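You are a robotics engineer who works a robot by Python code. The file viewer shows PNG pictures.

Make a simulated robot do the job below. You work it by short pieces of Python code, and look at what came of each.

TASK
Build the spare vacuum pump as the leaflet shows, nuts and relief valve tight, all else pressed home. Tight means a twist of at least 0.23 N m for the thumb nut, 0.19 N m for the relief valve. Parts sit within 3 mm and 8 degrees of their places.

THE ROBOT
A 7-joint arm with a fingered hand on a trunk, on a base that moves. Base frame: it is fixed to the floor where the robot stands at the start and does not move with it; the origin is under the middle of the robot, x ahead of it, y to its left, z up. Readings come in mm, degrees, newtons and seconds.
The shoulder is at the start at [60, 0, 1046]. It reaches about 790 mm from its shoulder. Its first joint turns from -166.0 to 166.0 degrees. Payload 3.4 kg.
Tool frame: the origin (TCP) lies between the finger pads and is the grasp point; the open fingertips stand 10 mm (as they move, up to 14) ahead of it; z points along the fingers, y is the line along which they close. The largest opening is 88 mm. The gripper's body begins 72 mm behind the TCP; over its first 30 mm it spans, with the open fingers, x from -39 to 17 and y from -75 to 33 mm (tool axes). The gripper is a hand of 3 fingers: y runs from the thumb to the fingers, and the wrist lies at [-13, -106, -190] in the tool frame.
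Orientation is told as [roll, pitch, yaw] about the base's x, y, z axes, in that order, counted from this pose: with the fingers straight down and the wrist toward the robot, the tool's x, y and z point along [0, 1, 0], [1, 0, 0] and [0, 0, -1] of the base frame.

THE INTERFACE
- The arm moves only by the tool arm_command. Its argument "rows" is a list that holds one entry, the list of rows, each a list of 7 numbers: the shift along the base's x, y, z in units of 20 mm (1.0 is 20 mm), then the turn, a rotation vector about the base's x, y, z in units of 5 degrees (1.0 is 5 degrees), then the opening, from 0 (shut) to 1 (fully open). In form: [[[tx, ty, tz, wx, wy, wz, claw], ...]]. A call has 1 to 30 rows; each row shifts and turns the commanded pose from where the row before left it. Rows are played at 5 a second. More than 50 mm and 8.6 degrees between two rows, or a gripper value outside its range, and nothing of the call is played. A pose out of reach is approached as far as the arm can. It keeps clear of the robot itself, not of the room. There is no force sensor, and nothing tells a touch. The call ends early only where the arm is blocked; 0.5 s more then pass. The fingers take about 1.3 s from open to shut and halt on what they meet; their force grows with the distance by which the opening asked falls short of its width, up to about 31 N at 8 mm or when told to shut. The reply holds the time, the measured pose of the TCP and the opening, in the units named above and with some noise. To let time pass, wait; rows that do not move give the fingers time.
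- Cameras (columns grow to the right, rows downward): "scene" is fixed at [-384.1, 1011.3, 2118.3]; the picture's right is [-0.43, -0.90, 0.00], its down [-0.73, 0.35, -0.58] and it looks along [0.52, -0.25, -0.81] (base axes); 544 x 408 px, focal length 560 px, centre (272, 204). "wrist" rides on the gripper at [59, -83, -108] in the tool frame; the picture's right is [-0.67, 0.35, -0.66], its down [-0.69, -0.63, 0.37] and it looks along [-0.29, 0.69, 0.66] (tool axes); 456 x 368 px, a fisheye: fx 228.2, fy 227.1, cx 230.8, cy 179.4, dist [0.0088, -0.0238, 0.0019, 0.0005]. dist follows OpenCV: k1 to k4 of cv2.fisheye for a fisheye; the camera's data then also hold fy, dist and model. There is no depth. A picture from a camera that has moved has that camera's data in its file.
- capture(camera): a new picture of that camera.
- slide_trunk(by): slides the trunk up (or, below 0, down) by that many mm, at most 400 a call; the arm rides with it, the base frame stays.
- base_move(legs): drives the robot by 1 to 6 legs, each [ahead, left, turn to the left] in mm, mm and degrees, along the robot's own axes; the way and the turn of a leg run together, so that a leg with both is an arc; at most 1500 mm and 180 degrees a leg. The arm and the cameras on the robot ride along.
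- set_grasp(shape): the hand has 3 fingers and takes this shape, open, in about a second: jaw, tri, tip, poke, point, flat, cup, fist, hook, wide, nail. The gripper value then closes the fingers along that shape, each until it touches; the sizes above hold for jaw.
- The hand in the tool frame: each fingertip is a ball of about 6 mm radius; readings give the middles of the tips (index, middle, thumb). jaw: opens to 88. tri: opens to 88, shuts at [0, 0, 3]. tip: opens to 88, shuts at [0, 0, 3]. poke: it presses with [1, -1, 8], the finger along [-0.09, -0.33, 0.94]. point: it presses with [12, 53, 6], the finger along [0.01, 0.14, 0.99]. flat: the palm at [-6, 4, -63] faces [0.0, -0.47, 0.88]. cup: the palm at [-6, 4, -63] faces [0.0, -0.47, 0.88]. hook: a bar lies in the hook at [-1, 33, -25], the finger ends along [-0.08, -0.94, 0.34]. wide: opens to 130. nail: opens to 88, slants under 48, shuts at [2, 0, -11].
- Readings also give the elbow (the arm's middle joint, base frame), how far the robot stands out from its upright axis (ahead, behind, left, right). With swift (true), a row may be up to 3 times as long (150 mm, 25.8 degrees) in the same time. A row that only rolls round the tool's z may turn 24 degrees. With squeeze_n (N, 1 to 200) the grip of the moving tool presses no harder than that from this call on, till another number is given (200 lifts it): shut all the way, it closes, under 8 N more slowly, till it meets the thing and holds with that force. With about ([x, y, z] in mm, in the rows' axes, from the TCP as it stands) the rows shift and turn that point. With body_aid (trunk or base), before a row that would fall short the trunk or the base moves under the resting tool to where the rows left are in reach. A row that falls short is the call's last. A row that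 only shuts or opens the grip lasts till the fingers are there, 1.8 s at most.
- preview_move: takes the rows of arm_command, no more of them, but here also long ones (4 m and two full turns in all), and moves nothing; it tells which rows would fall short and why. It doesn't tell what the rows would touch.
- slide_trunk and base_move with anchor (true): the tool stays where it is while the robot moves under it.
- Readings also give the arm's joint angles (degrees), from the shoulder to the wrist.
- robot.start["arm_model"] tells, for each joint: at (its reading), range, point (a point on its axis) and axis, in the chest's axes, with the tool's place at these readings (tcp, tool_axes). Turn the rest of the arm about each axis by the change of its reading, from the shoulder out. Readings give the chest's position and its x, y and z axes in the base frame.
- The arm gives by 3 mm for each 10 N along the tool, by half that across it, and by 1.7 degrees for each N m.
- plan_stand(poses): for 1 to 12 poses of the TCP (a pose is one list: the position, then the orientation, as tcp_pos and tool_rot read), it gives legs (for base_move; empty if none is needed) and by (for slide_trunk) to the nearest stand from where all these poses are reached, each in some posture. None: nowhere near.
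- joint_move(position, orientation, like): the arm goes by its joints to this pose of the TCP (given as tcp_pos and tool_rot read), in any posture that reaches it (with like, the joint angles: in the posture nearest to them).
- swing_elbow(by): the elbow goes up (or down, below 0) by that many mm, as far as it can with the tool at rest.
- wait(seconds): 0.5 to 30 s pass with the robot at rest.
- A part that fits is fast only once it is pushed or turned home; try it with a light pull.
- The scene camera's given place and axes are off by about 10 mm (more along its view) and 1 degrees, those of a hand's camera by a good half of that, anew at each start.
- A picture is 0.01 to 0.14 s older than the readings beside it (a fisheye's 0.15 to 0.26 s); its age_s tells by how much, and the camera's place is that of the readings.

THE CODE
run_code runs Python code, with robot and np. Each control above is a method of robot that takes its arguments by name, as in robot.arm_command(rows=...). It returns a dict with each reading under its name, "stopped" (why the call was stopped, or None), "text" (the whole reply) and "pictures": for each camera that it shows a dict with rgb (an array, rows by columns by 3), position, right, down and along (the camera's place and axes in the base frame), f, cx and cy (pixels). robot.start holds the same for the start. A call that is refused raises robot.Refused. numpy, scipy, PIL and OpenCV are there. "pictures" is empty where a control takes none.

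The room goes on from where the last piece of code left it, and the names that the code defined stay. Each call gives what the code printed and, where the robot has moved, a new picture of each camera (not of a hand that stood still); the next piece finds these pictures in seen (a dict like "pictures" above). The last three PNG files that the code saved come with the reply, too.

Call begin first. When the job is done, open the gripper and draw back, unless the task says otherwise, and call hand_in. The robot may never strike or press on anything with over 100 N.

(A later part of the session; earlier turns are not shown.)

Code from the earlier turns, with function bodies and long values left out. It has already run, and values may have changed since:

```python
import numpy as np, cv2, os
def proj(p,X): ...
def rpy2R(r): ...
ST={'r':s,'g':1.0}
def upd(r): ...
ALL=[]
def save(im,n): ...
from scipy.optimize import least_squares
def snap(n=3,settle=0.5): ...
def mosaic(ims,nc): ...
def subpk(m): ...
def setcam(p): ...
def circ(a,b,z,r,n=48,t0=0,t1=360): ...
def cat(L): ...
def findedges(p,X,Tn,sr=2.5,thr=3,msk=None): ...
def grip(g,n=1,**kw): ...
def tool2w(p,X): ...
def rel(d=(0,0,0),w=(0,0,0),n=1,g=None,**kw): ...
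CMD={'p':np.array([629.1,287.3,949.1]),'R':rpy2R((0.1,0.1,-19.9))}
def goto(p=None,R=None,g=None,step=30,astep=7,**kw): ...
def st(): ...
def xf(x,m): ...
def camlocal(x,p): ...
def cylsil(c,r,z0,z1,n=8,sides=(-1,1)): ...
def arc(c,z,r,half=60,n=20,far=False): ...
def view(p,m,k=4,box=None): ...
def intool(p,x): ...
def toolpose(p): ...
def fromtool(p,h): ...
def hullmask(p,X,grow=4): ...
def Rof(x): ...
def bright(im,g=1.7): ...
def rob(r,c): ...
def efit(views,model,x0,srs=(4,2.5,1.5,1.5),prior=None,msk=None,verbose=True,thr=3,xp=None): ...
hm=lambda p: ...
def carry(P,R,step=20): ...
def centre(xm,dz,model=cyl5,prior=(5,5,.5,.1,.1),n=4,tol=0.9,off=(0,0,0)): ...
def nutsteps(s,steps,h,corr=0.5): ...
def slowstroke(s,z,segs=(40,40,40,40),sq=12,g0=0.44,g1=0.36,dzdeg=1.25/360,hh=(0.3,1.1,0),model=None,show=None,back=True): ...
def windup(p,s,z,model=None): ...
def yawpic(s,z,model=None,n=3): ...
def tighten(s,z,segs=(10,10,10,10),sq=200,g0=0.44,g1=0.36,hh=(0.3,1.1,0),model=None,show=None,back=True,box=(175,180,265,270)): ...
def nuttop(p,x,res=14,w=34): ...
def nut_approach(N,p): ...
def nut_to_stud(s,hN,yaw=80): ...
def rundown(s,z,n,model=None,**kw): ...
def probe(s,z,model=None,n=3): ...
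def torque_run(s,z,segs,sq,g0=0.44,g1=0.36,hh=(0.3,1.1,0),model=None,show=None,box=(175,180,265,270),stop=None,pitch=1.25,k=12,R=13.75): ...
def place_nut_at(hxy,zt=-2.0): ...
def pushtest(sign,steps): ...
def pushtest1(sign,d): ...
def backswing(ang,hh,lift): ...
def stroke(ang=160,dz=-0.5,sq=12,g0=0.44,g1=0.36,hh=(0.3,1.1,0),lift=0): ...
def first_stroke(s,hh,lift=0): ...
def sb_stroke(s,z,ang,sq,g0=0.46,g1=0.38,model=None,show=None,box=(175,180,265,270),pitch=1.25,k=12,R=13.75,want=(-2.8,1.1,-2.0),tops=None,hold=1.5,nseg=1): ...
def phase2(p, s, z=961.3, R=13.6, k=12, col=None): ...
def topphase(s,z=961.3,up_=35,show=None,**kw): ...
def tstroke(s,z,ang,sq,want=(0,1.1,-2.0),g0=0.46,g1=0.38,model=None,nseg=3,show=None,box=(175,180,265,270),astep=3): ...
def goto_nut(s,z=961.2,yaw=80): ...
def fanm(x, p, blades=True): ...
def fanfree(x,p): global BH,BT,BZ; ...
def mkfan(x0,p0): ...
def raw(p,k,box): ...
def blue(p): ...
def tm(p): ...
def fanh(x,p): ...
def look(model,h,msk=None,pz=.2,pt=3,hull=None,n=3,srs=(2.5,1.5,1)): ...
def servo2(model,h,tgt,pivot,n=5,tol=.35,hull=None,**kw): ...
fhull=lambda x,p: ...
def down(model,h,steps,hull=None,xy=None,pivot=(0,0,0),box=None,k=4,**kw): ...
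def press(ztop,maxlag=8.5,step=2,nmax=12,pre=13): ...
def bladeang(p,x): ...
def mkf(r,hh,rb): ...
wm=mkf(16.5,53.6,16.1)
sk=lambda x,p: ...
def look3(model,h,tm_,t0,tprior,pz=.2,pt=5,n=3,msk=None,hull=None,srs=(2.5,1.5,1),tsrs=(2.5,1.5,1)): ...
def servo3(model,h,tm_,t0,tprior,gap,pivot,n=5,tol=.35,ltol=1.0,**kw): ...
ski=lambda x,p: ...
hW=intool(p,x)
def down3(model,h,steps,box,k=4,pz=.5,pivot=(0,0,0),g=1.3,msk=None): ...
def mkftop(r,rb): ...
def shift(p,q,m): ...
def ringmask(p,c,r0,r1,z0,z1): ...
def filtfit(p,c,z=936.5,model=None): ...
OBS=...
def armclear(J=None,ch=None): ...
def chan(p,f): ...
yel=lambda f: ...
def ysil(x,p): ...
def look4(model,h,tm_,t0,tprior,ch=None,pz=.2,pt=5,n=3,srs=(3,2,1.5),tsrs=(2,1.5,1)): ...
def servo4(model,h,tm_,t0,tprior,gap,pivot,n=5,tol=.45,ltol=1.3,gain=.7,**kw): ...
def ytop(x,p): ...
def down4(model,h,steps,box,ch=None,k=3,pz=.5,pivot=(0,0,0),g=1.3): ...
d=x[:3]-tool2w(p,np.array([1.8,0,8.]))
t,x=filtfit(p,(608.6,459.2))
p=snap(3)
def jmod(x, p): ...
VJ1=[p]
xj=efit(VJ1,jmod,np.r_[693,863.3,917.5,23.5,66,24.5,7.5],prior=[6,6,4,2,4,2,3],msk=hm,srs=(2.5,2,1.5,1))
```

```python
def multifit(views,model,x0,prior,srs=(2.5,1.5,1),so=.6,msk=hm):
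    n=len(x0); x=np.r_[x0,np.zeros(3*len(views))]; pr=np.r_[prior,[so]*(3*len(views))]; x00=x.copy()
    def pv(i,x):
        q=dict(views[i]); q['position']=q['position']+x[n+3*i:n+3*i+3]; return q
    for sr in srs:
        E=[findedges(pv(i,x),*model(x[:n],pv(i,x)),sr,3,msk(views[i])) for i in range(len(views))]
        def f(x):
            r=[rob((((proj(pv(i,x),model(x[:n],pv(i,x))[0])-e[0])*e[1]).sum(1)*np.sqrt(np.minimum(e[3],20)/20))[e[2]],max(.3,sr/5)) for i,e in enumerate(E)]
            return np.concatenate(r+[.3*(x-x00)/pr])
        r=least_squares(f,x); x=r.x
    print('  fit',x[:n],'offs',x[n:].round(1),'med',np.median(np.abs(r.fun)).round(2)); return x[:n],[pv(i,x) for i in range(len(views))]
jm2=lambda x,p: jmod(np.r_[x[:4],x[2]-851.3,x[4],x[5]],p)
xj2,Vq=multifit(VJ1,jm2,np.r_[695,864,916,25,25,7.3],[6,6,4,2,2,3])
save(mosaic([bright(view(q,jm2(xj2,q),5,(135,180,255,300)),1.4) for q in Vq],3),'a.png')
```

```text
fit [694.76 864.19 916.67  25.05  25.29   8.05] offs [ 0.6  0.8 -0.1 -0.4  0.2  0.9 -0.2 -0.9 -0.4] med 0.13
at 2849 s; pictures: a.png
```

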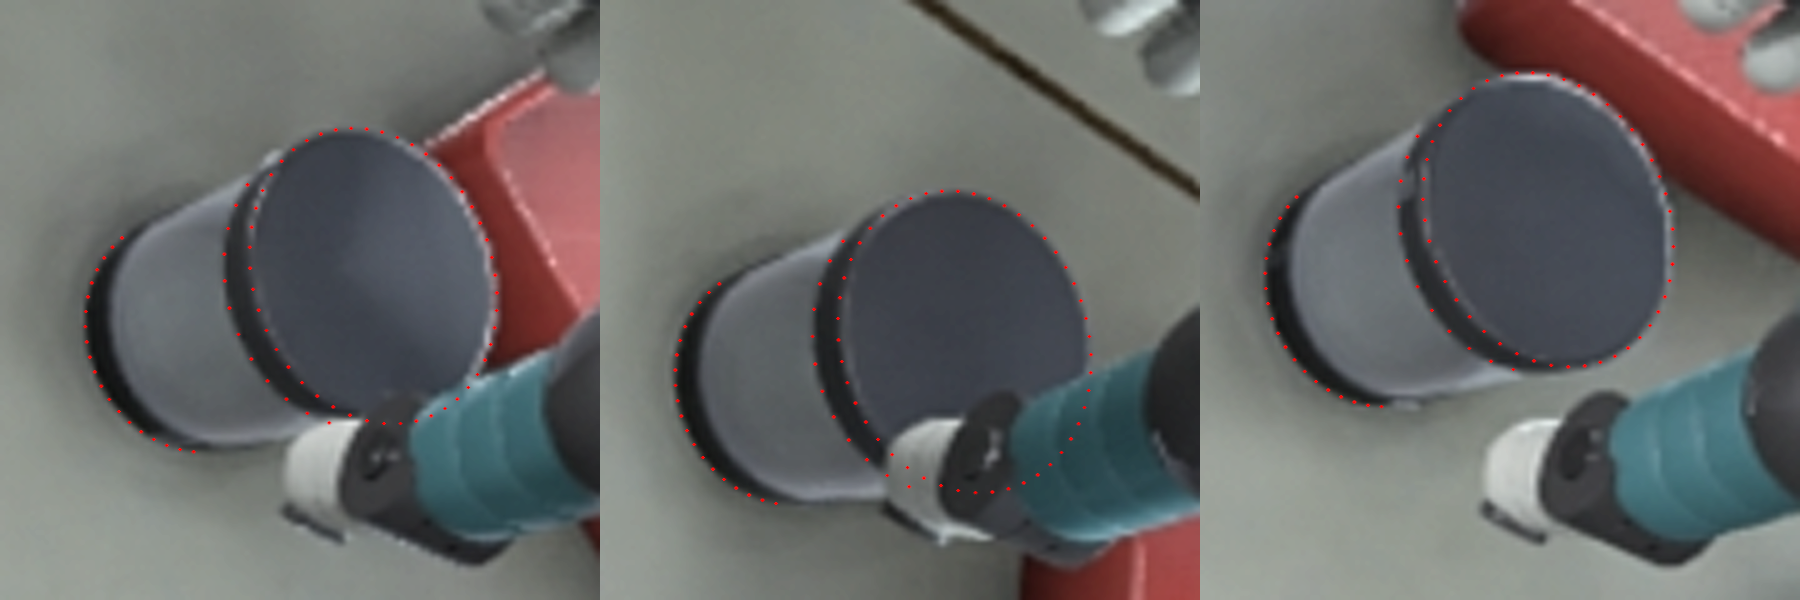

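```python
JH=65.6
def jm(x,p):
    c=camlocal(x,p); return xf(x,cat([circ(0,0,0,25,56),arc(c,-JH,25.25,70,24),arc(c,-8,25,60,14)]))
grip(0.72,1); carry((694.8,864.2,940),rpy2R((0,0,40)))
p,x=centre(np.r_[694.8,864.2,916.9,0,0,0],-8,model=jm,prior=(5,5,.2,.1,.1,.01))
save(bright(view(p,jm(x,p),5,(140,150,290,310)),1.4),'a.png'); st()
```

```text
J [106. -42. 112.  80.  64.  54. -44.] clear 119 in
  part [693.99 863.5  916.75] d [  0.3   -1.53 -27.68] tips [[7.4, 37.5, 3.7], [-0.3, -38.3, 3.4]]
  part [694.63 863.46 916.9 ] d [-0.26 -0.14 -1.76] tips [[7.4, 37.5, 3.7], [-0.3, -38.3, 3.4]]
  part [695.09 864.   917.04] d [ 0.25  0.35 -0.69] tips [[7.4, 37.5, 3.7], [-0.3, -38.3, 3.4]]
t 2853.7 pos [695.16 864.17 912.6 ] err [0.25 1.62 1.59] rpy [ 0.1 -0.2 40.1] w 65.2 tri J [107.2, -43.2, 114.3, 83.6, 66.7, 50.3, -47.5] tips [[7.4, 37.5, 3.7], [-6.7, 37.5, 1.9], [-0.3, -38.3, 3.4]]
at 2854 s; pictures: scene, wrist, a.png
```

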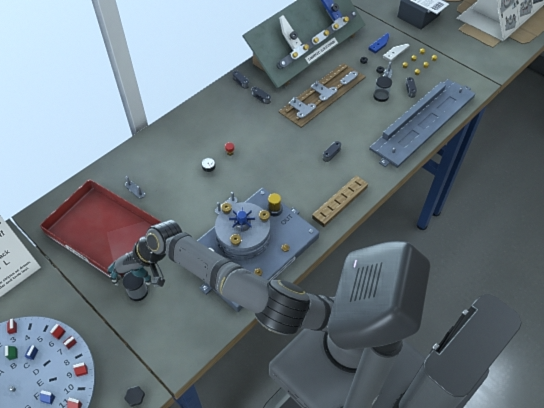

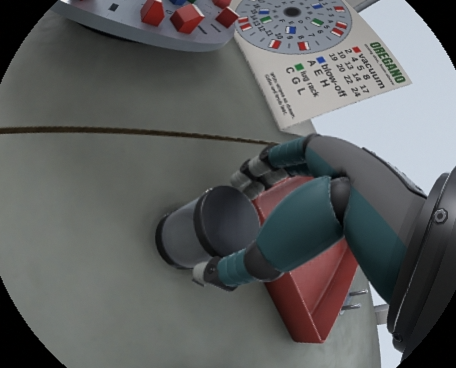

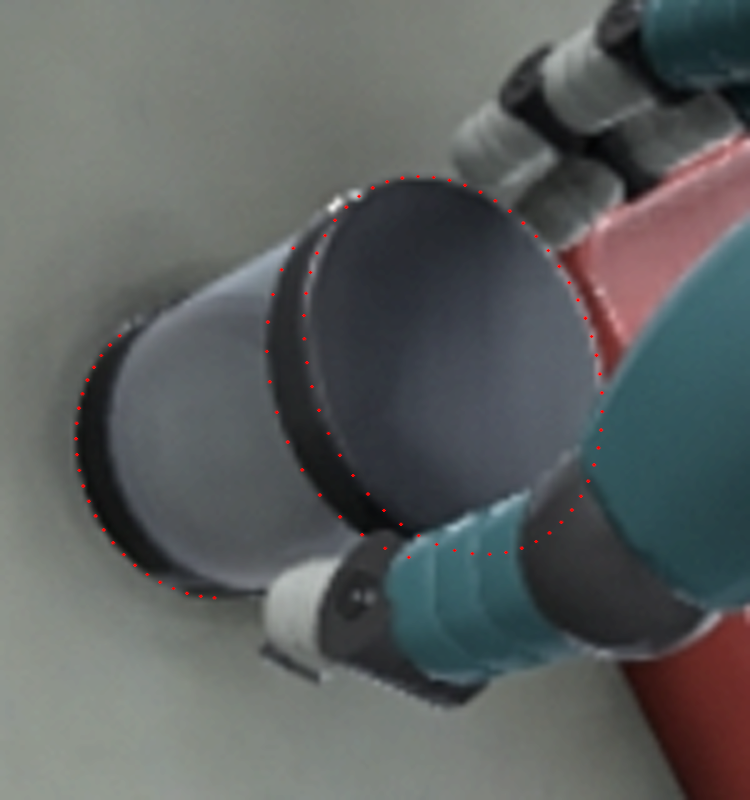

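```python
bj=(140,150,290,310)
grip(0.62,2); grip(0,1,squeeze_n=12); grip(0,3); st()
p=snap(3); x=efit([p],jm,x,prior=[5,5,.2,2,2,.01],msk=tm); hJ=intool(p,x); print(hJ[0]); im=[bright(view(p,jm(x,p),5,bj),1.4)]
rel((0,0,12),n=3); p=snap(3); x=efit([p],jm,fromtool(p,hJ),prior=[5,5,.2,5,5,.01],msk=tm); print(intool(p,x)[0]); st()
save(np.hstack(im+[bright(view(p,jm(x,p),5,bj),1.4)]),'a.png')
```

```text
t 2856.9 pos [695.16 864.17 912.6 ] err [0.25 1.62 1.59] rpy [ 0.1 -0.2 40.1] w 43.2 tri J [107.2, -43.2, 114.3, 83.6, 66.7, 50.3, -47.5] tips [[7.2, 26.2, 3.4], [-8.5, 26.1, 3.4], [-0.6, -30.6, 1.4]]
  fit [694.94 863.58 917.22   2.07   0.77   0.  ] n 77 med 0.16
[-0.1  -0.39 -4.44]
  fit [693.55 863.9  929.99   2.64   0.96  -0.01] n 76 med 0.12
[-0.15 -0.51 -4.65]
t 2859.1 pos [693.17 864.28 924.9 ] err [-1.74  1.72  1.89] rpy [ 0.1 -0.2 40.1] w 42.9 tri J [106.6, -42.4, 113.0, 82.6, 65.4, 51.7, -46.0] tips [[7.2, 26.2, 3.4], [-8.5, 26.1, 3.4], [-0.6, -30.6, 1.4]]
at 2859 s; pictures: scene, wrist, a.png
```

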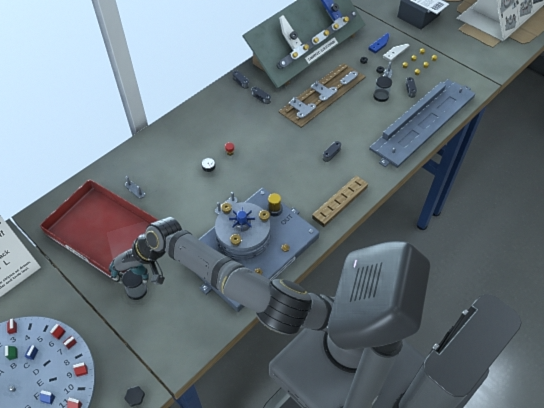

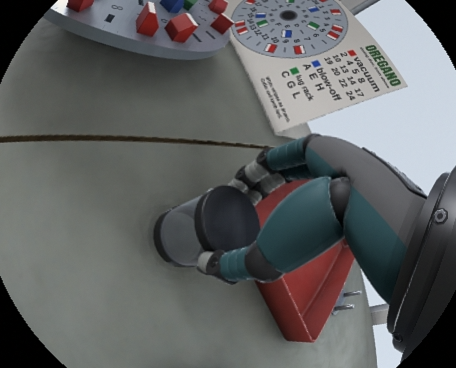

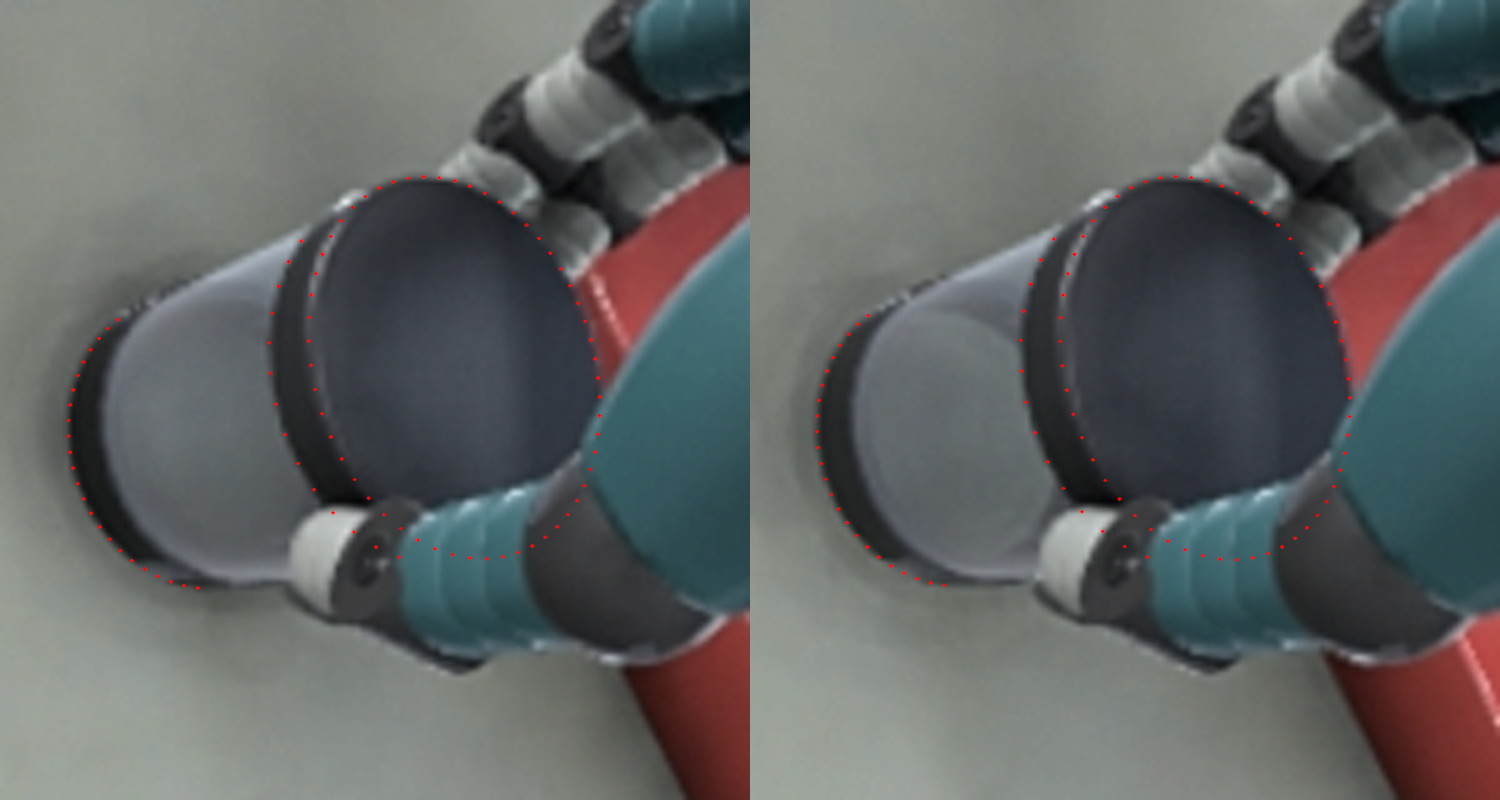

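```python
hJ=intool(p,x); OBS.pop('jar1')
goto((*CMD['p'][:2],1030),step=15); print(armclear(),ST['r']['elbow'])
carry((608,694,1030),rpy2R((0,0,20))); print(armclear(),ST['r']['elbow'],ST['r']['joint angles'])
p=snap(3); x=efit([p],jm,fromtool(p,hJ),prior=[5,5,.2,5,5,.01],msk=tm); print(intool(p,x)[0])
def ftgt(x,p): # filter top centre + socket outer foot
    c=p['position']-x[:3]
    return xf(np.r_[x[:3],0,0,0],cat([circ(0,0,0,16.5,48),cylsil(c,16.1,-34,-8,10),arc(c,898.7-936.7,17,70,14)]))
t=efit([p],ftgt,np.r_[608,694.3,936.7],prior=[3,3,.05],msk=hullmask(p,jm(x,p)[0],3),srs=(3,2,1))
bj=(110,150,290,320)
save(np.hstack([bright(view(p,cat([jm(x,p),ftgt(t,p)]),5,bj),1.3),bright(raw(p,5,bj),1.3)]),'a.png')
```

```text
{'house': 222, 'fan': 233, 'in': 196, 'out': 313, 'link': 489, 'gauge': 196, 'valve': 209, 'table': 176, 'plate': 200} [51.9, 789.0, 1150.6]
J [ 62. -29.  57. 108.  45.  58. -35.] clear 149 fan
{'house': 162, 'fan': 150, 'in': 175, 'out': 241, 'link': 489, 'gauge': 201, 'valve': 209, 'table': 176, 'plate': 201} [-51.6, 719.6, 1189.2] [65.6, -32.0, 59.0, 107.2, 48.4, 59.4, -36.8]
  fit [ 607.98  697.03 1035.36    0.28   -2.48  -20.24] n 75 med 0.18
[ 0.05 -0.14 -4.59]
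  fit [608.76 694.36 936.7 ] n 45 med 0.17
at 2865 s; pictures: scene, wrist, a.png
```

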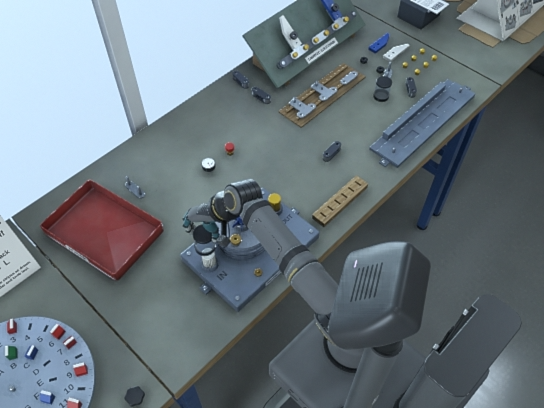

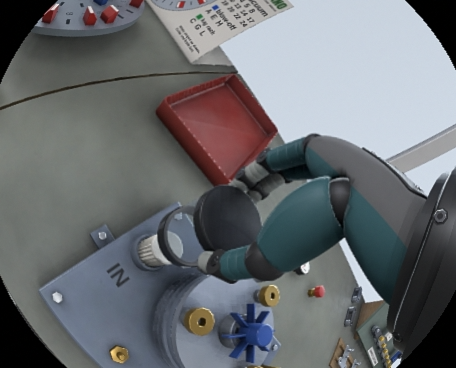

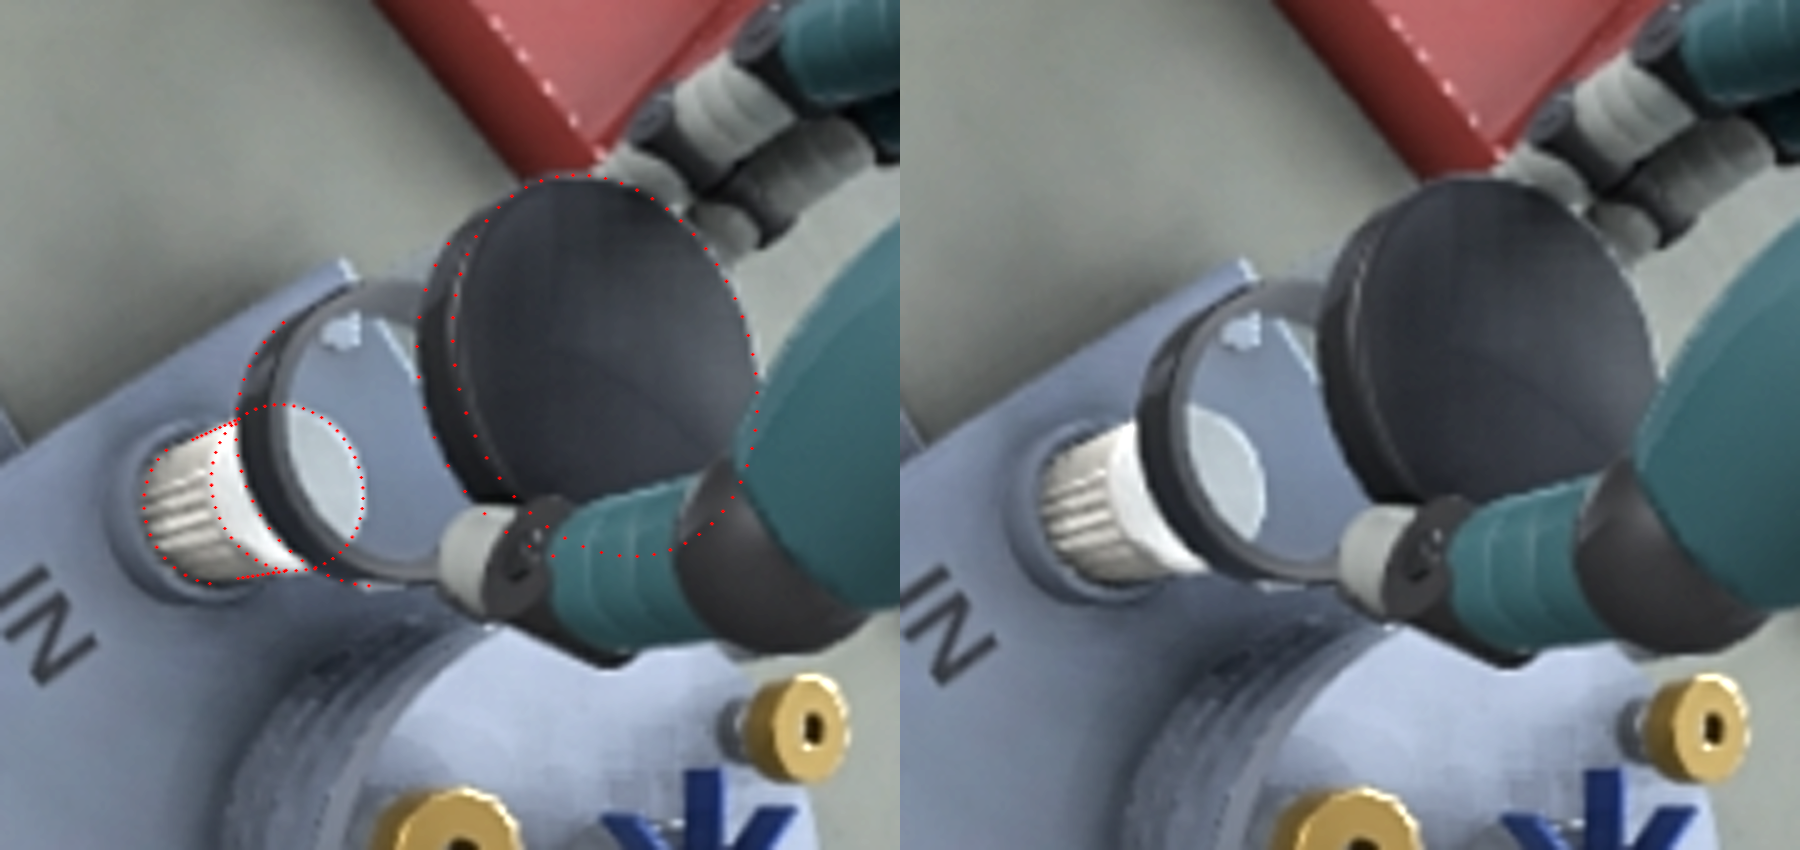

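```python
qpre=[q for q in ALL[-8:] if q['w']>60][-1]
print('bias',efit([qpre],jm,np.r_[695.1,864,917,0,0,0],prior=[5,5,.2,5,5,.01],msk=tm,verbose=False,srs=(2.5,1.5,1)))
hJ=intool(p,x)
def look5(model,h,tm_,t0,tprior,pz=.2,pt=5,n=3,srs=(2.5,1.5,1),tsrs=(2,1.5,1),hull=None,ch=None):
    p=snap(n); x=efit([p],model,fromtool(p,h),prior=[3,3,pz,pt,pt,.01],msk=tm(p),srs=srs,verbose=False)
    t=efit([p],tm_,np.array(t0,float),prior=tprior,msk=hullmask(p,model(x,p)[0],3),srs=tsrs,verbose=False)
    return p,x,t
p,x,t=servo4(jm,hJ,ftgt,np.r_[608.5,694.3,936.7],[2,2,.05],22,(0,0,-JH),srs=(2.5,1.5,1),ltol=1.0)
im=[bright(view(p,cat([jm(x,p),ftgt(t,p)]),5,bj),1.3)]; hJ=intool(p,x)
p,x,ims=down4(jm,hJ,[14,8,10],bj,k=5,pivot=(0,0,-JH),pz=.3)
save(mosaic(im+ims,2),'a.png')
```

```text
bias [695.08 864.04 917.01  -0.28  -0.14  -0.  ]
  part [ 608.04  697.29 1035.4     0.22   -2.43] tgt [608.76 694.36 936.7 ] d [ -2.05  -3.17 -11.16] h [ 0.23 -0.04 -4.58]
  part [ 608.43  693.27 1024.87    0.34   -0.7 ] tgt [611.57 693.82 936.7 ] d [ 2.34  0.17 -0.58] h [ 0.25 -0.03 -4.57]
  part [ 609.31  693.54 1024.79   -0.03   -0.7 ] tgt [610.48 694.02 936.7 ] d [ 0.36  0.53 -0.5 ] h [ 0.33  0.1  -4.67]
  part [ 609.18  693.8  1024.72    0.12   -0.65] tgt [610.41 694.01 936.7 ] d [ 0.49  0.07 -0.43] h [ 0.63  0.07 -4.59]
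  part [ 609.32  694.01 1024.31    0.14   -0.66] tgt [609.39 693.61 936.7 ] d [-0.69 -0.55 -0.02] h [ 0.61  0.07 -4.59]
  tcp 1005.6 cmd 1003.9 part [ 610.31  694.3  1009.59    1.69   -0.01] pv [610.32 696.23 944.02] h [ 0.18  0.08 -4.46] [[7.7, 26.2, 3.5], [0.4, -29.7, 2.7]]
  tcp 996.8 cmd 995.9 part [ 609.31  694.12 1001.54    2.     -0.28] pv [609.63 696.41 935.98] h [ 0.36 -0.32 -4.67] [[6.7, 26.0, 3.4], [1.0, -29.9, 3.5]]
  tcp 986.8 cmd 985.9 part [609.69 694.38 991.89   1.46  -0.24] pv [609.96 696.06 926.31] h [ 0.37 -0.09 -4.56] [[7.9, 25.7, 3.0], [0.6, -29.9, 3.4]]
at 2875 s; pictures: scene, wrist, a.png
```

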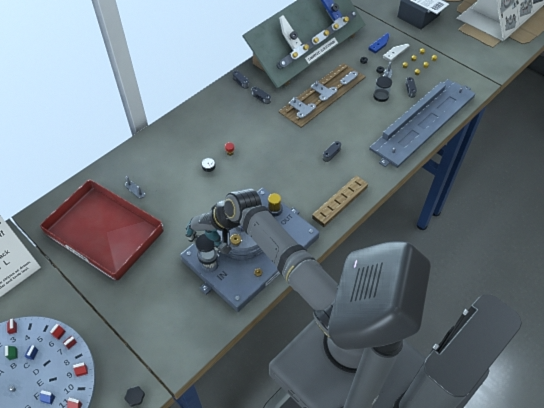

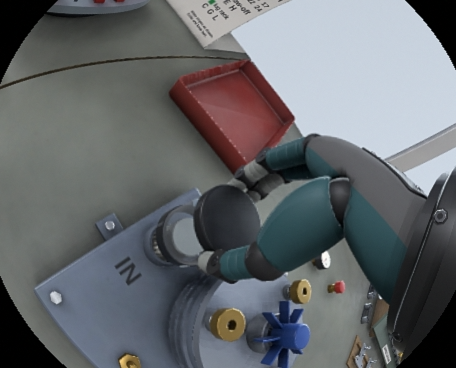

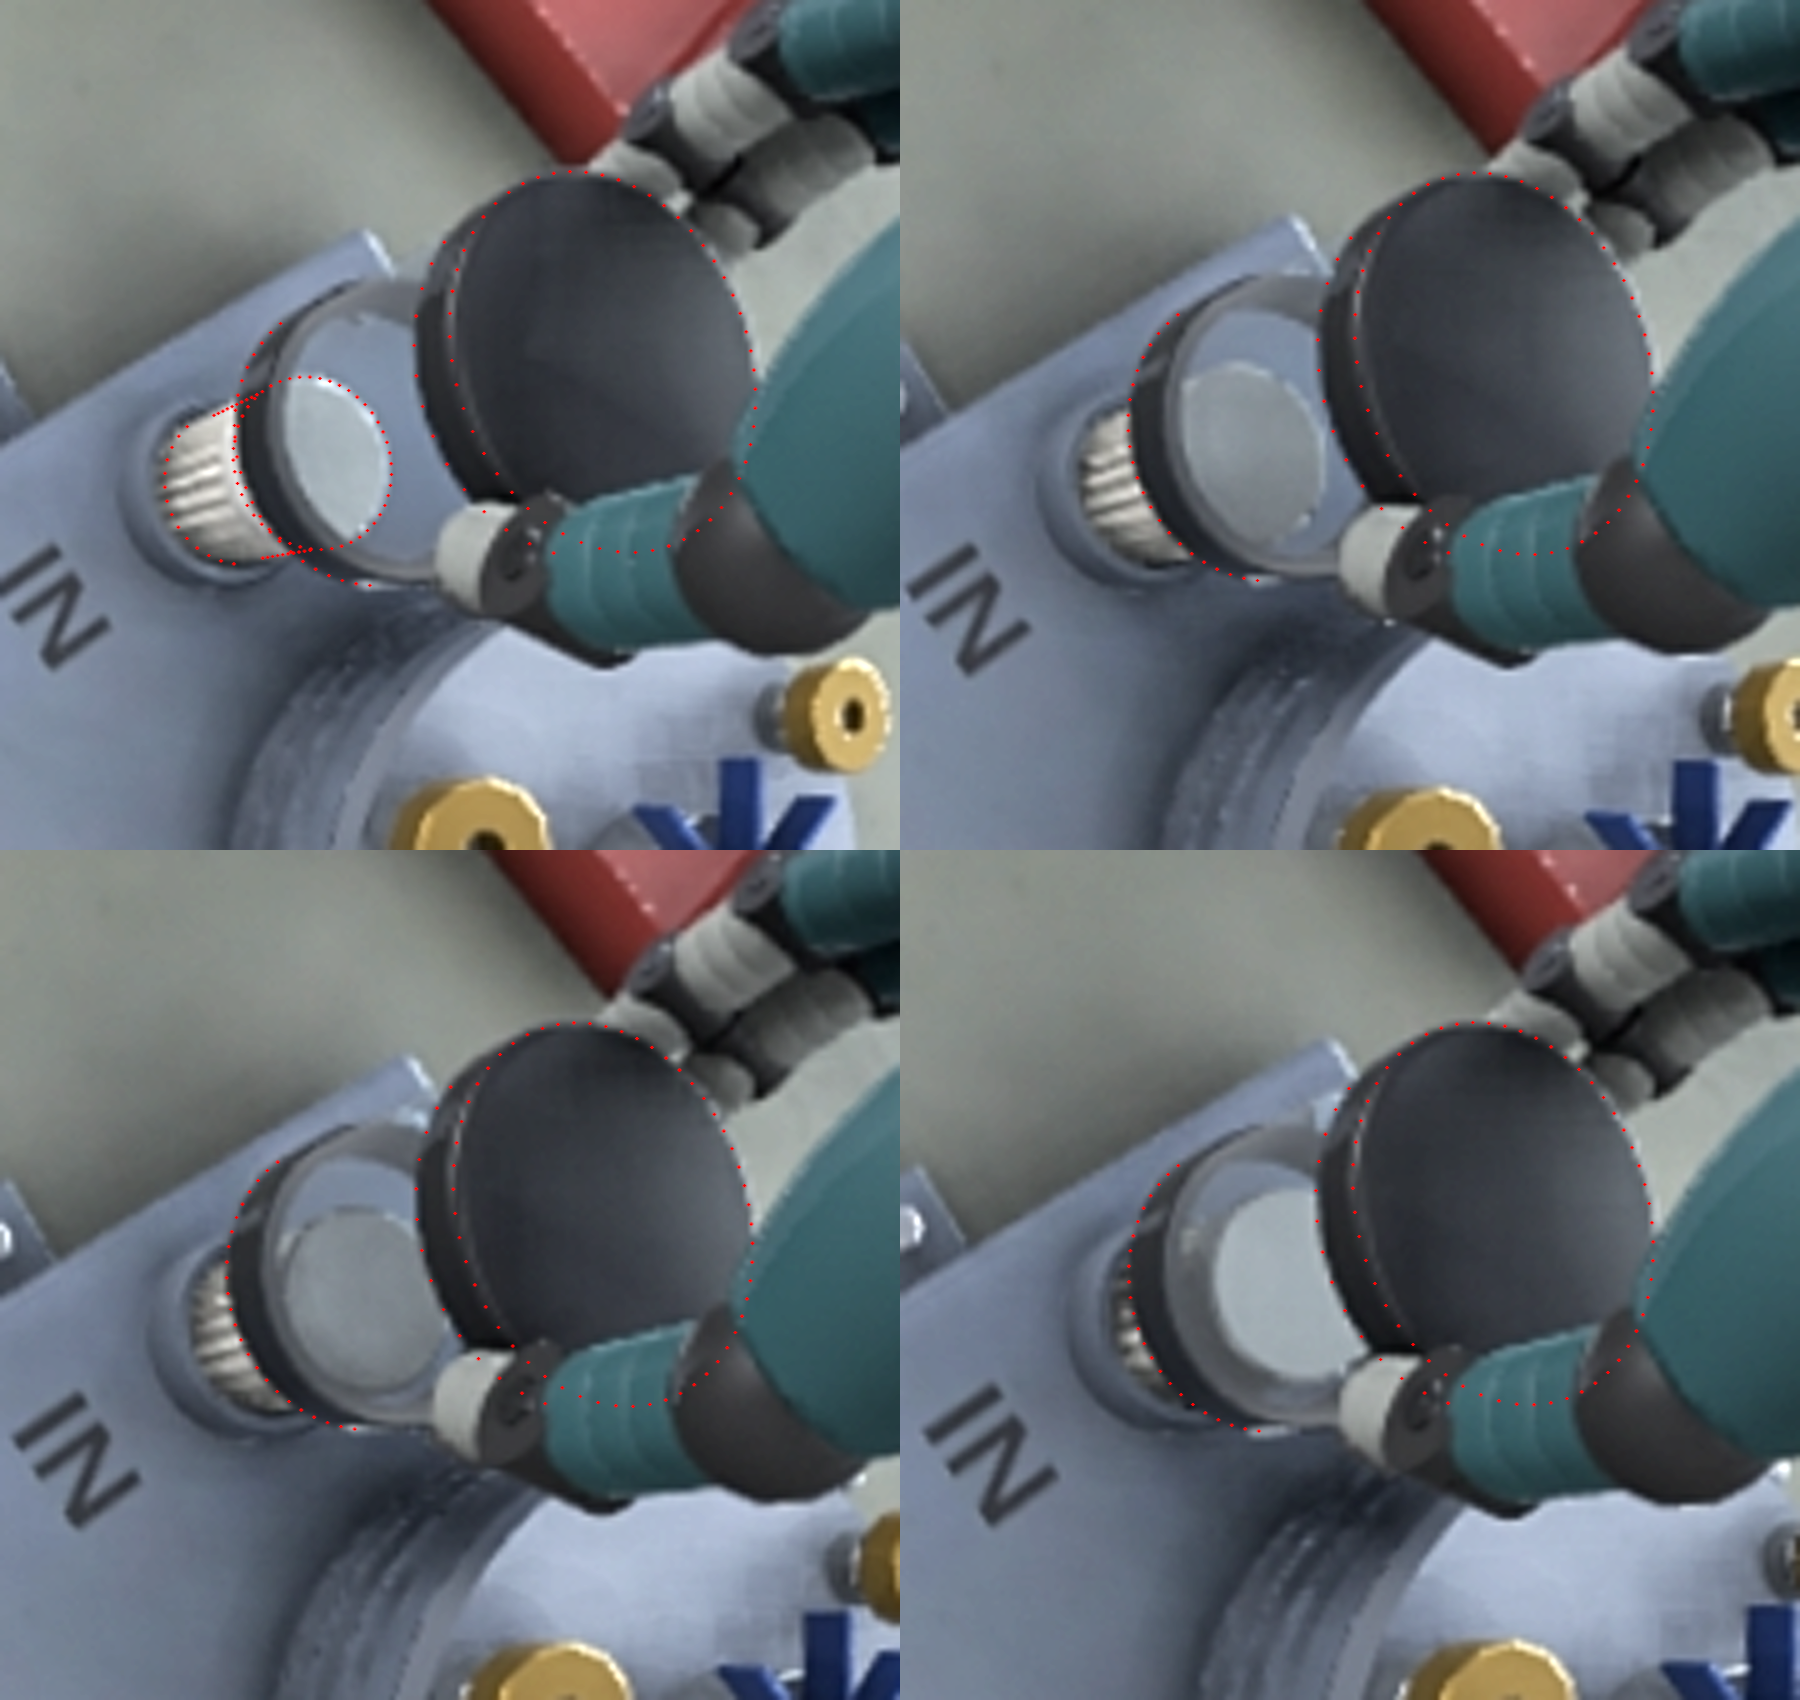

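```python
def ortho(p,c,w,h,z,res=4):
    a=c[0]+(np.arange(int(w*res))-w*res/2+.5)/res; b=c[1]+(np.arange(int(h*res))-h*res/2+.5)/res
    X=np.stack(np.broadcast_arrays(a[:,None],b[None,:],np.array(z,float)),-1); uv=proj(p,X).astype(np.float32)
    g=cv2.cvtColor(p['rgb'],cv2.COLOR_RGB2GRAY).astype(np.float32); return cv2.remap(g,uv[...,0],uv[...,1],cv2.INTER_CUBIC)
def sock3(x,p):
    c=p['position']-x[:3]
    return xf(np.r_[x[:3],0,0,0],cat([circ(0,0,0,17,60),circ(0,0,0,20,40),arc(c,-16.2,20,70,16)]))
# reference: pictures with the empty socket in view
refs=[q for q in ALL[-130:] if np.hypot(*(q['tp'][:2]-[608,694]))<5 and 965<q['tp'][2]<990 and 24<q['w']<28]
print([(q['id'],q['tp'].round()) for q in refs])
ims=[]
for q in refs[:5]:
    q=dict(q); setcam(q); xw_=efit([q],wm,fromtool(q,hW),prior=[3,3,.2,5,5,.01],msk=tm,verbose=False)
    t=efit([q],ski,np.r_[607.7,694.3,898.7,17],prior=[2,2,.05,.05],msk=hullmask(q,wm(xw_,q)[0],3),srs=(2,1.5,1))
    ims.append(ortho(q,t[:2]+[-45,0],50,60,882.5))
print([subpk(cv2.matchTemplate(i,ims[0][20:-20,20:-20],cv2.TM_CCOEFF_NORMED)) for i in ims])
save(np.dstack([np.hstack(ims+[ortho(p,[563,694.3],50,60,882.5)])]*3).clip(0,255).astype(np.uint8),'a.png')
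```

```text
[(854, array([606., 694., 986.])), (855, array([606., 694., 986.])), (856, array([607., 695., 969.])), (857, array([609., 696., 969.])), (858, array([609., 694., 971.])), (859, array([609., 694., 969.])), (860, array([609., 694., 969.]))]
  fit [607.3  693.71 898.7   17.02] n 48 med 0.06
  fit [607.32 693.71 898.7   17.02] n 48 med 0.07
  fit [608.16 694.68 898.7   17.01] n 38 med 0.07
  fit [607.74 694.86 898.7   16.98] n 41 med 0.07
  fit [607.97 694.48 898.7   17.  ] n 42 med 0.07
[(np.float32(20.000689), np.float32(19.99958), 0.9999988079071045), (np.float32(19.970882), np.float32(19.965166), 0.9991397857666016), (np.float32(20.290815), np.float32(20.04696), 0.991989016532898), (np.float32(20.206223), np.float32(20.992706), 0.9937074780464172), (np.float32(19.612923), np.float32(20.388073), 0.9931885600090027)]
at 2875 s; pictures: a.png
```

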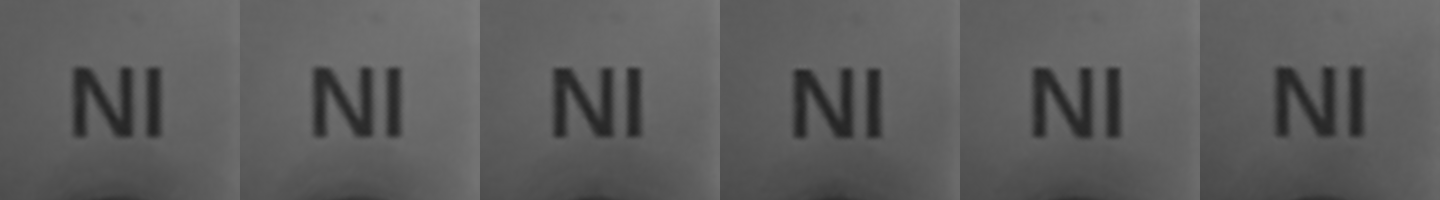

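```python
TIN=np.mean(ims,0)[50:160,50:190].astype(np.float32)
def lettpos(p,T,c0):
    g=ortho(p,np.array(c0)+[-45,0],50,60,882.5); k=subpk(cv2.matchTemplate(g,T,cv2.TM_CCOEFF_NORMED))
    return np.array(c0)+np.array([k[1]-50,k[0]-50])/4, k[2]
print(lettpos(refs[2],TIN,(608,694)),lettpos(p,TIN,(608,694)))
def jlook(h,T,c0,n=3,pz=.2):
    p=snap(n); x=efit([p],jm,fromtool(p,h),prior=[3,3,pz,5,5,.01],msk=tm(p),srs=(2.5,1.5,1),verbose=False); s,q=lettpos(p,T,c0); return p,x,s,q
def jservo(h,T,c0,zb,n=5,tol=.45,ltol=1.0,gain=.7):
    for i in range(n):
        p,x,s,q=jlook(h,T,c0); pv=x[:3]+Rof(x)@[0,0,-JH]; d=np.r_[s,zb]-pv; tl=np.hypot(*x[3:5])
        print('  part',x[:5],'sock',s,round(q,3),'d',d,'h',intool(p,x)[0])
        if (np.hypot(*d[:2])<tol and abs(d[2])<1.5 and tl<ltol) or i==n-1: break
        w=np.zeros(3)
        if tl>=ltol: w=-np.r_[x[3:5],0]*0.8; d=d-np.cross(np.radians(w),pv-toolpose(p)[0])
        rel(d*(1 if np.linalg.norm(d)>3 or tl>=ltol else gain),w,n=max(int(np.ceil(np.linalg.norm(d)/6)),int(tl/2)+1))
    return p,x,s
hJ=intool(p,x)
p,x,s=jservo(hJ,TIN,(608,694),920,n=3)
p,x,s=jservo(hJ,TIN,(608,694),903.5)
save(np.hstack([bright(view(p,cat([jm(x,p),sock3(np.r_[s,898.7],p)]),5,bj),1.3),bright(raw(p,5,bj),1.3)]),'a.png')
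```

```text
(array([608.14, 694.76]), 0.9969721436500549) (array([607.84, 694.89]), 0.9942914247512817)
  part [609.67 694.27 991.94   1.68  -0.16] sock [607.76 694.9 ] 0.995 d [-2.09 -1.29 -6.37] h [ 0.24 -0.11 -4.62]
  part [608.25 694.51 985.77   0.01  -0.01] sock [607.92 694.67] 0.993 d [-0.35  0.15 -0.17] h [ 0.51 -0.1  -4.59]
  part [608.33 694.33 985.83   0.21   0.16] sock [607.95 694.66] 0.993 d [ -0.2    0.1  -16.73] h [ 0.33 -0.13 -4.65]
  part [607.71 694.28 968.79  -1.86  -0.9 ] sock [607.47 694.39] 0.992 d [-1.26  2.24  0.27] h [ 0.93 -0.24 -4.67]
  part [608.61 694.61 968.63  -0.41   0.09] sock [607.64 694.54] 0.994 d [-0.87  0.4   0.47] h [ 0.31 -0.06 -4.73]
  part [606.19 695.37 969.21  -0.43   0.09] sock [607.28 694.44] 0.994 d [ 1.2  -0.43 -0.12] h [ 0.26 -0.07 -4.67]
  part [607.24 695.49 968.13  -0.07   0.12] sock [607.26 695.46] 0.994 d [0.16 0.05 0.97] h [ 0.21 -0.18 -4.68]
at 2883 s; pictures: scene, wrist, a.png
```

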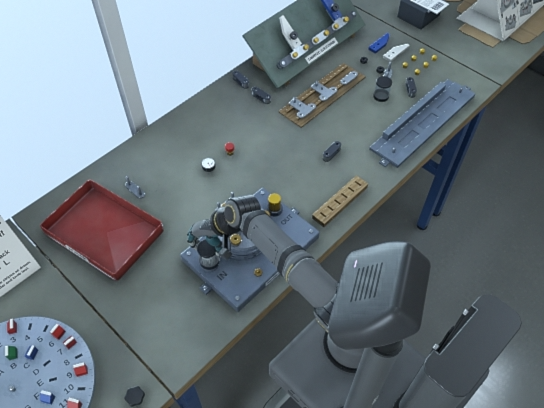

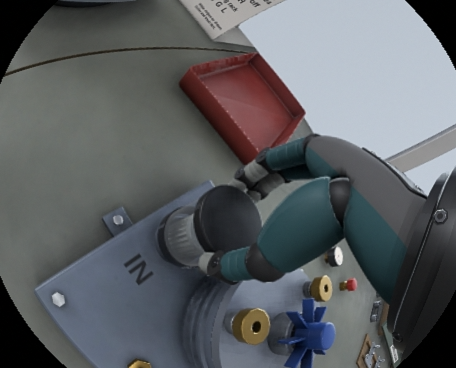

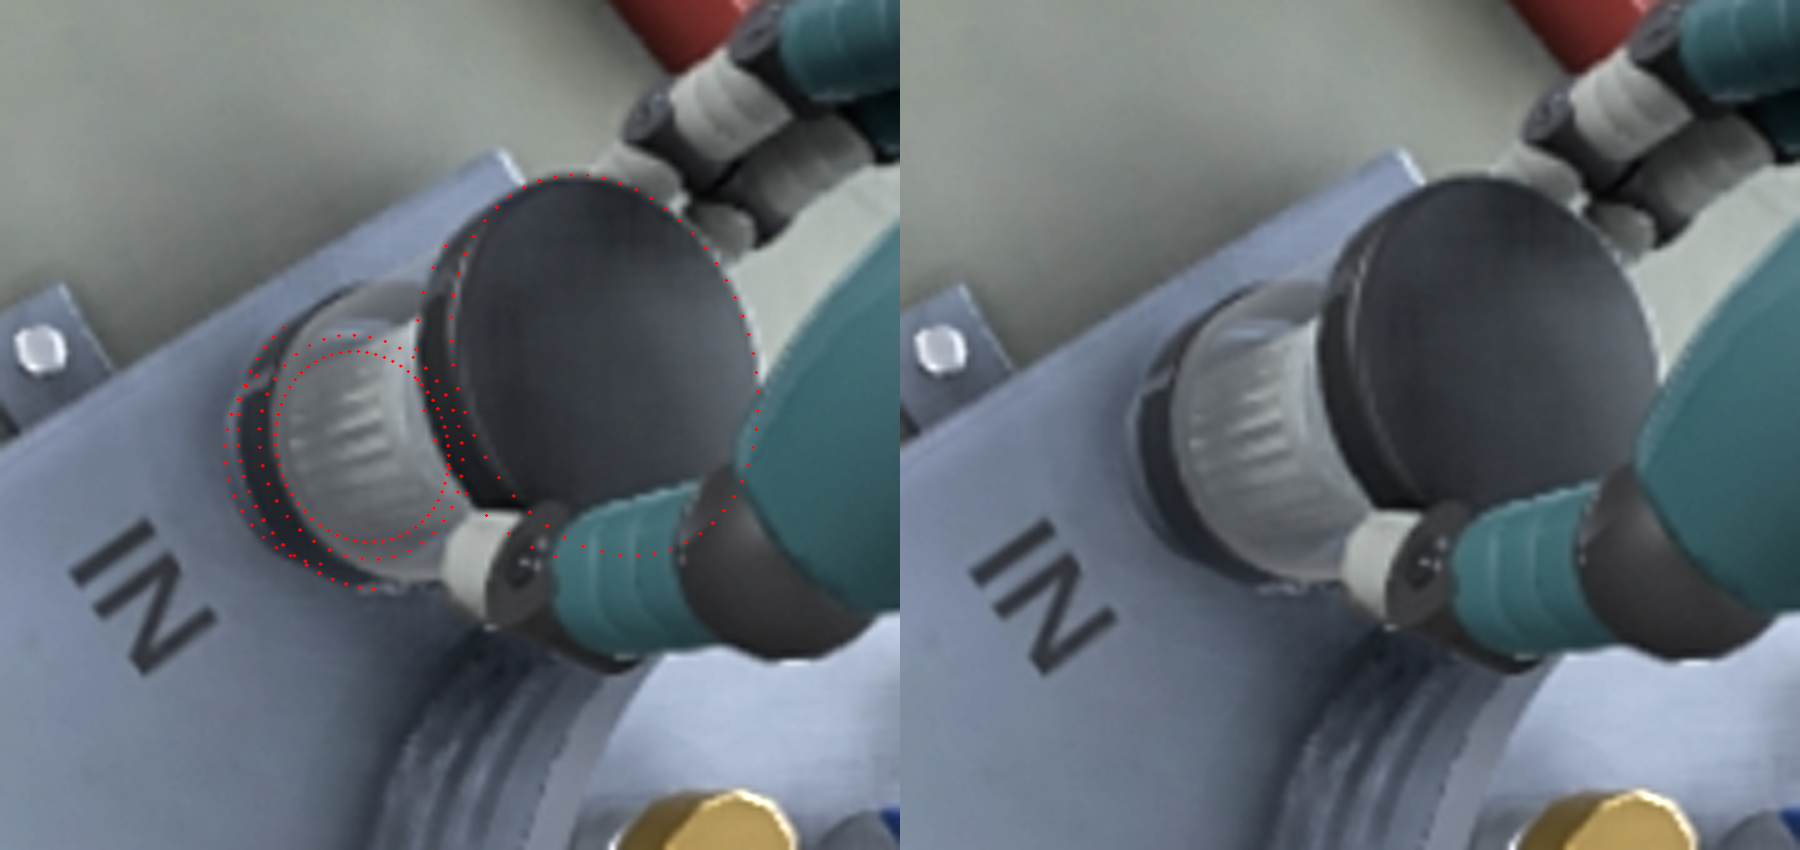

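```python
def jdown(h,T,c0,steps,corr=True,maxlag=3.5):
    ims=[]; d=np.zeros(2); l0=None
    for dz in steps:
        rel((d[0],d[1],-dz),n=max(1,int(abs(dz)/2))); p,x,s,q=jlook(h,T,c0,2,.5); pv=x[:3]+Rof(x)@[0,0,-JH]; e=s-pv[:2]
        print('  tcp',round(p['tp'][2],1),'cmd',round(CMD['p'][2],1),'part',x[2:5],'zb',round(pv[2],1),'e',e,'h',intool(p,x)[0],p['tips'][[0,2]].tolist())
        if corr: d=np.clip(.4*e,-.4,.4)
        ims.append(bright(view(p,jm(x,p),3,bj),1.3))
        if p['tp'][2]-CMD['p'][2]>maxlag: print('lag'); break
    return p,x,ims
hJ=intool(p,x); print(p['tp'][2]-CMD['p'][2])
p,x,ims=jdown(hJ,TIN,(608,694),[2.5,2,2,2,3,3])
save(mosaic(ims,3),'a.png')
```

```text
-0.07585010899890676
  tcp 960.4 cmd 960.9 part [965.94  -0.23  -0.17] zb 900.3 e [-0.28  0.17] h [ 0.02 -0.27 -4.76] [[7.9, 25.3, 2.6], [-0.7, -30.4, 1.9]]
  tcp 961.4 cmd 958.9 part [966.13  -0.2   -0.2 ] zb 900.5 e [ 0.01 -0.15] h [ 0.02 -0.35 -4.85] [[7.9, 25.3, 2.6], [-0.8, -30.0, 2.8]]
  tcp 957.5 cmd 956.9 part [962.9   -0.31  -0.  ] zb 897.3 e [ 0.03 -0.35] h [ 0.61 -0.28 -5.1 ] [[7.9, 25.3, 2.6], [0.2, -29.7, 2.1]]
  tcp 956.0 cmd 954.9 part [961.35  -0.    -0.12] zb 895.8 e [ 0.37 -0.05] h [ 0.62 -0.18 -4.94] [[7.9, 25.3, 2.6], [0.3, -29.9, 2.1]]
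  tcp 953.2 cmd 951.9 part [958.11  -0.81  -0.35] zb 892.5 e [-0.7   0.54] h [ 0.71 -0.1  -5.08] [[7.9, 25.3, 2.6], [0.3, -29.9, 2.1]]
  tcp 950.5 cmd 948.9 part [956.12  -1.91  -1.32] zb 890.6 e [-0.68  0.84] h [ 1.19 -0.14 -5.13] [[7.9, 25.3, 2.6], [0.8, -30.0, 2.8]]
at 2890 s; pictures: scene, wrist, a.png
```

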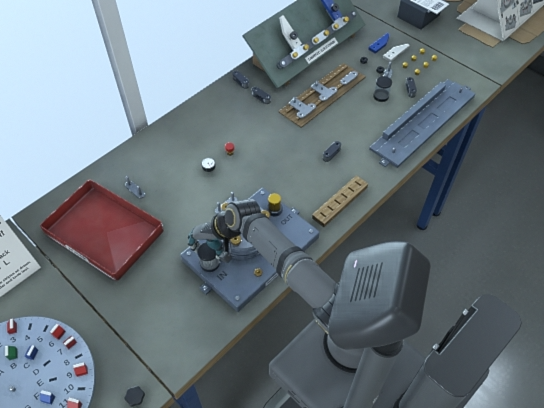

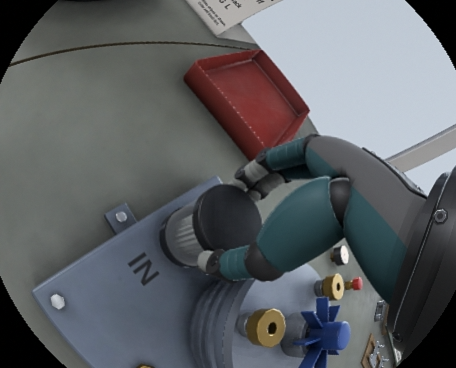

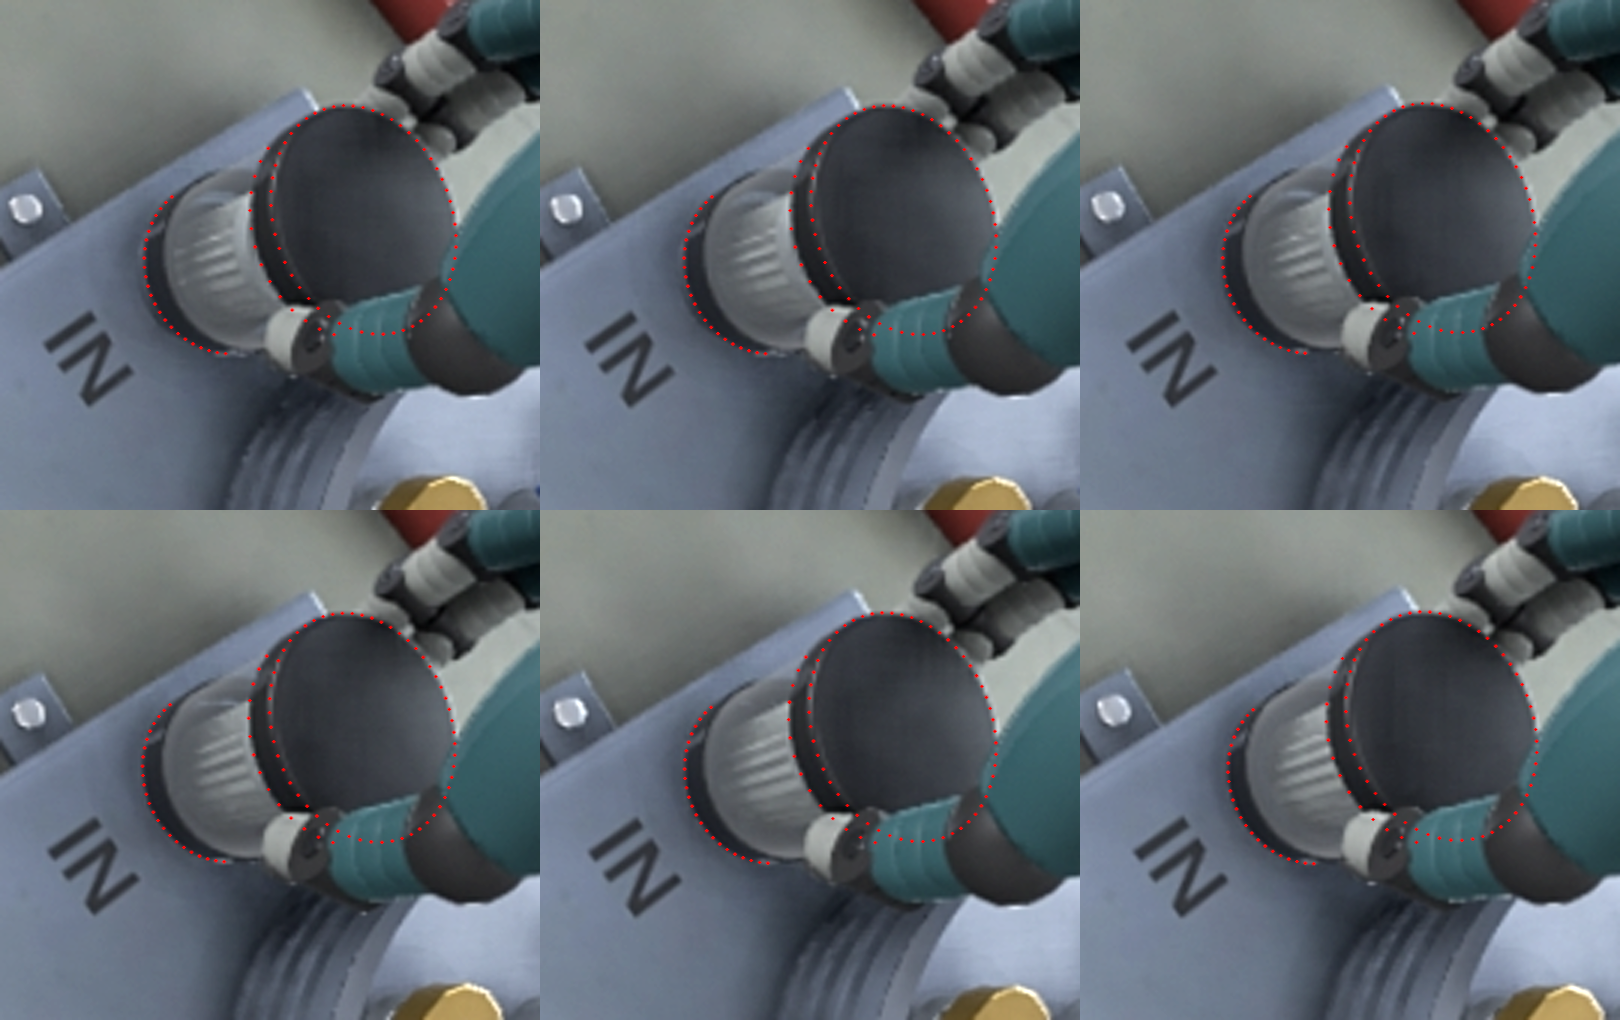

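```python
hJ=intool(p,x)
p,x,ims=jdown(hJ,TIN,(608,694),[2,2,2,2,2,2],corr=False,maxlag=5)
save(mosaic(ims,3),'a.png')
```

```text
tcp 947.7 cmd 946.9 part [952.97  -1.96  -1.18] zb 887.4 e [-1.13  0.77] h [ 1.23 -0.15 -5.14] [[7.9, 25.3, 2.6], [1.3, -30.3, 3.1]]
  tcp 945.8 cmd 944.9 part [951.06  -1.71  -1.33] zb 885.5 e [-0.98  0.96] h [ 1.19 -0.1  -5.09] [[7.9, 25.3, 2.6], [1.3, -30.3, 3.1]]
  tcp 943.7 cmd 942.9 part [949.51  -1.74  -1.12] zb 884.0 e [-1.08  0.91] h [ 1.22 -0.14 -5.18] [[7.9, 25.3, 2.6], [1.3, -30.3, 3.1]]
  tcp 943.2 cmd 940.9 part [948.64  -1.52  -1.03] zb 883.1 e [-0.85  0.41] h [ 1.2  -0.13 -5.19] [[7.9, 25.3, 2.6], [1.3, -30.0, 2.2]]
  tcp 941.6 cmd 938.9 part [946.84  -0.82  -0.6 ] zb 881.3 e [-1.02  0.77] h [ 0.73  0.16 -5.49] [[7.9, 25.3, 2.6], [0.4, -29.3, 2.5]]
  tcp 940.9 cmd 936.9 part [947.15  -0.39   0.35] zb 881.6 e [-1.14  0.57] h [ 0.4   0.94 -6.37] [[7.9, 25.3, 2.6], [0.4, -29.2, 2.4]]
at 2897 s; pictures: scene, wrist, a.png
```

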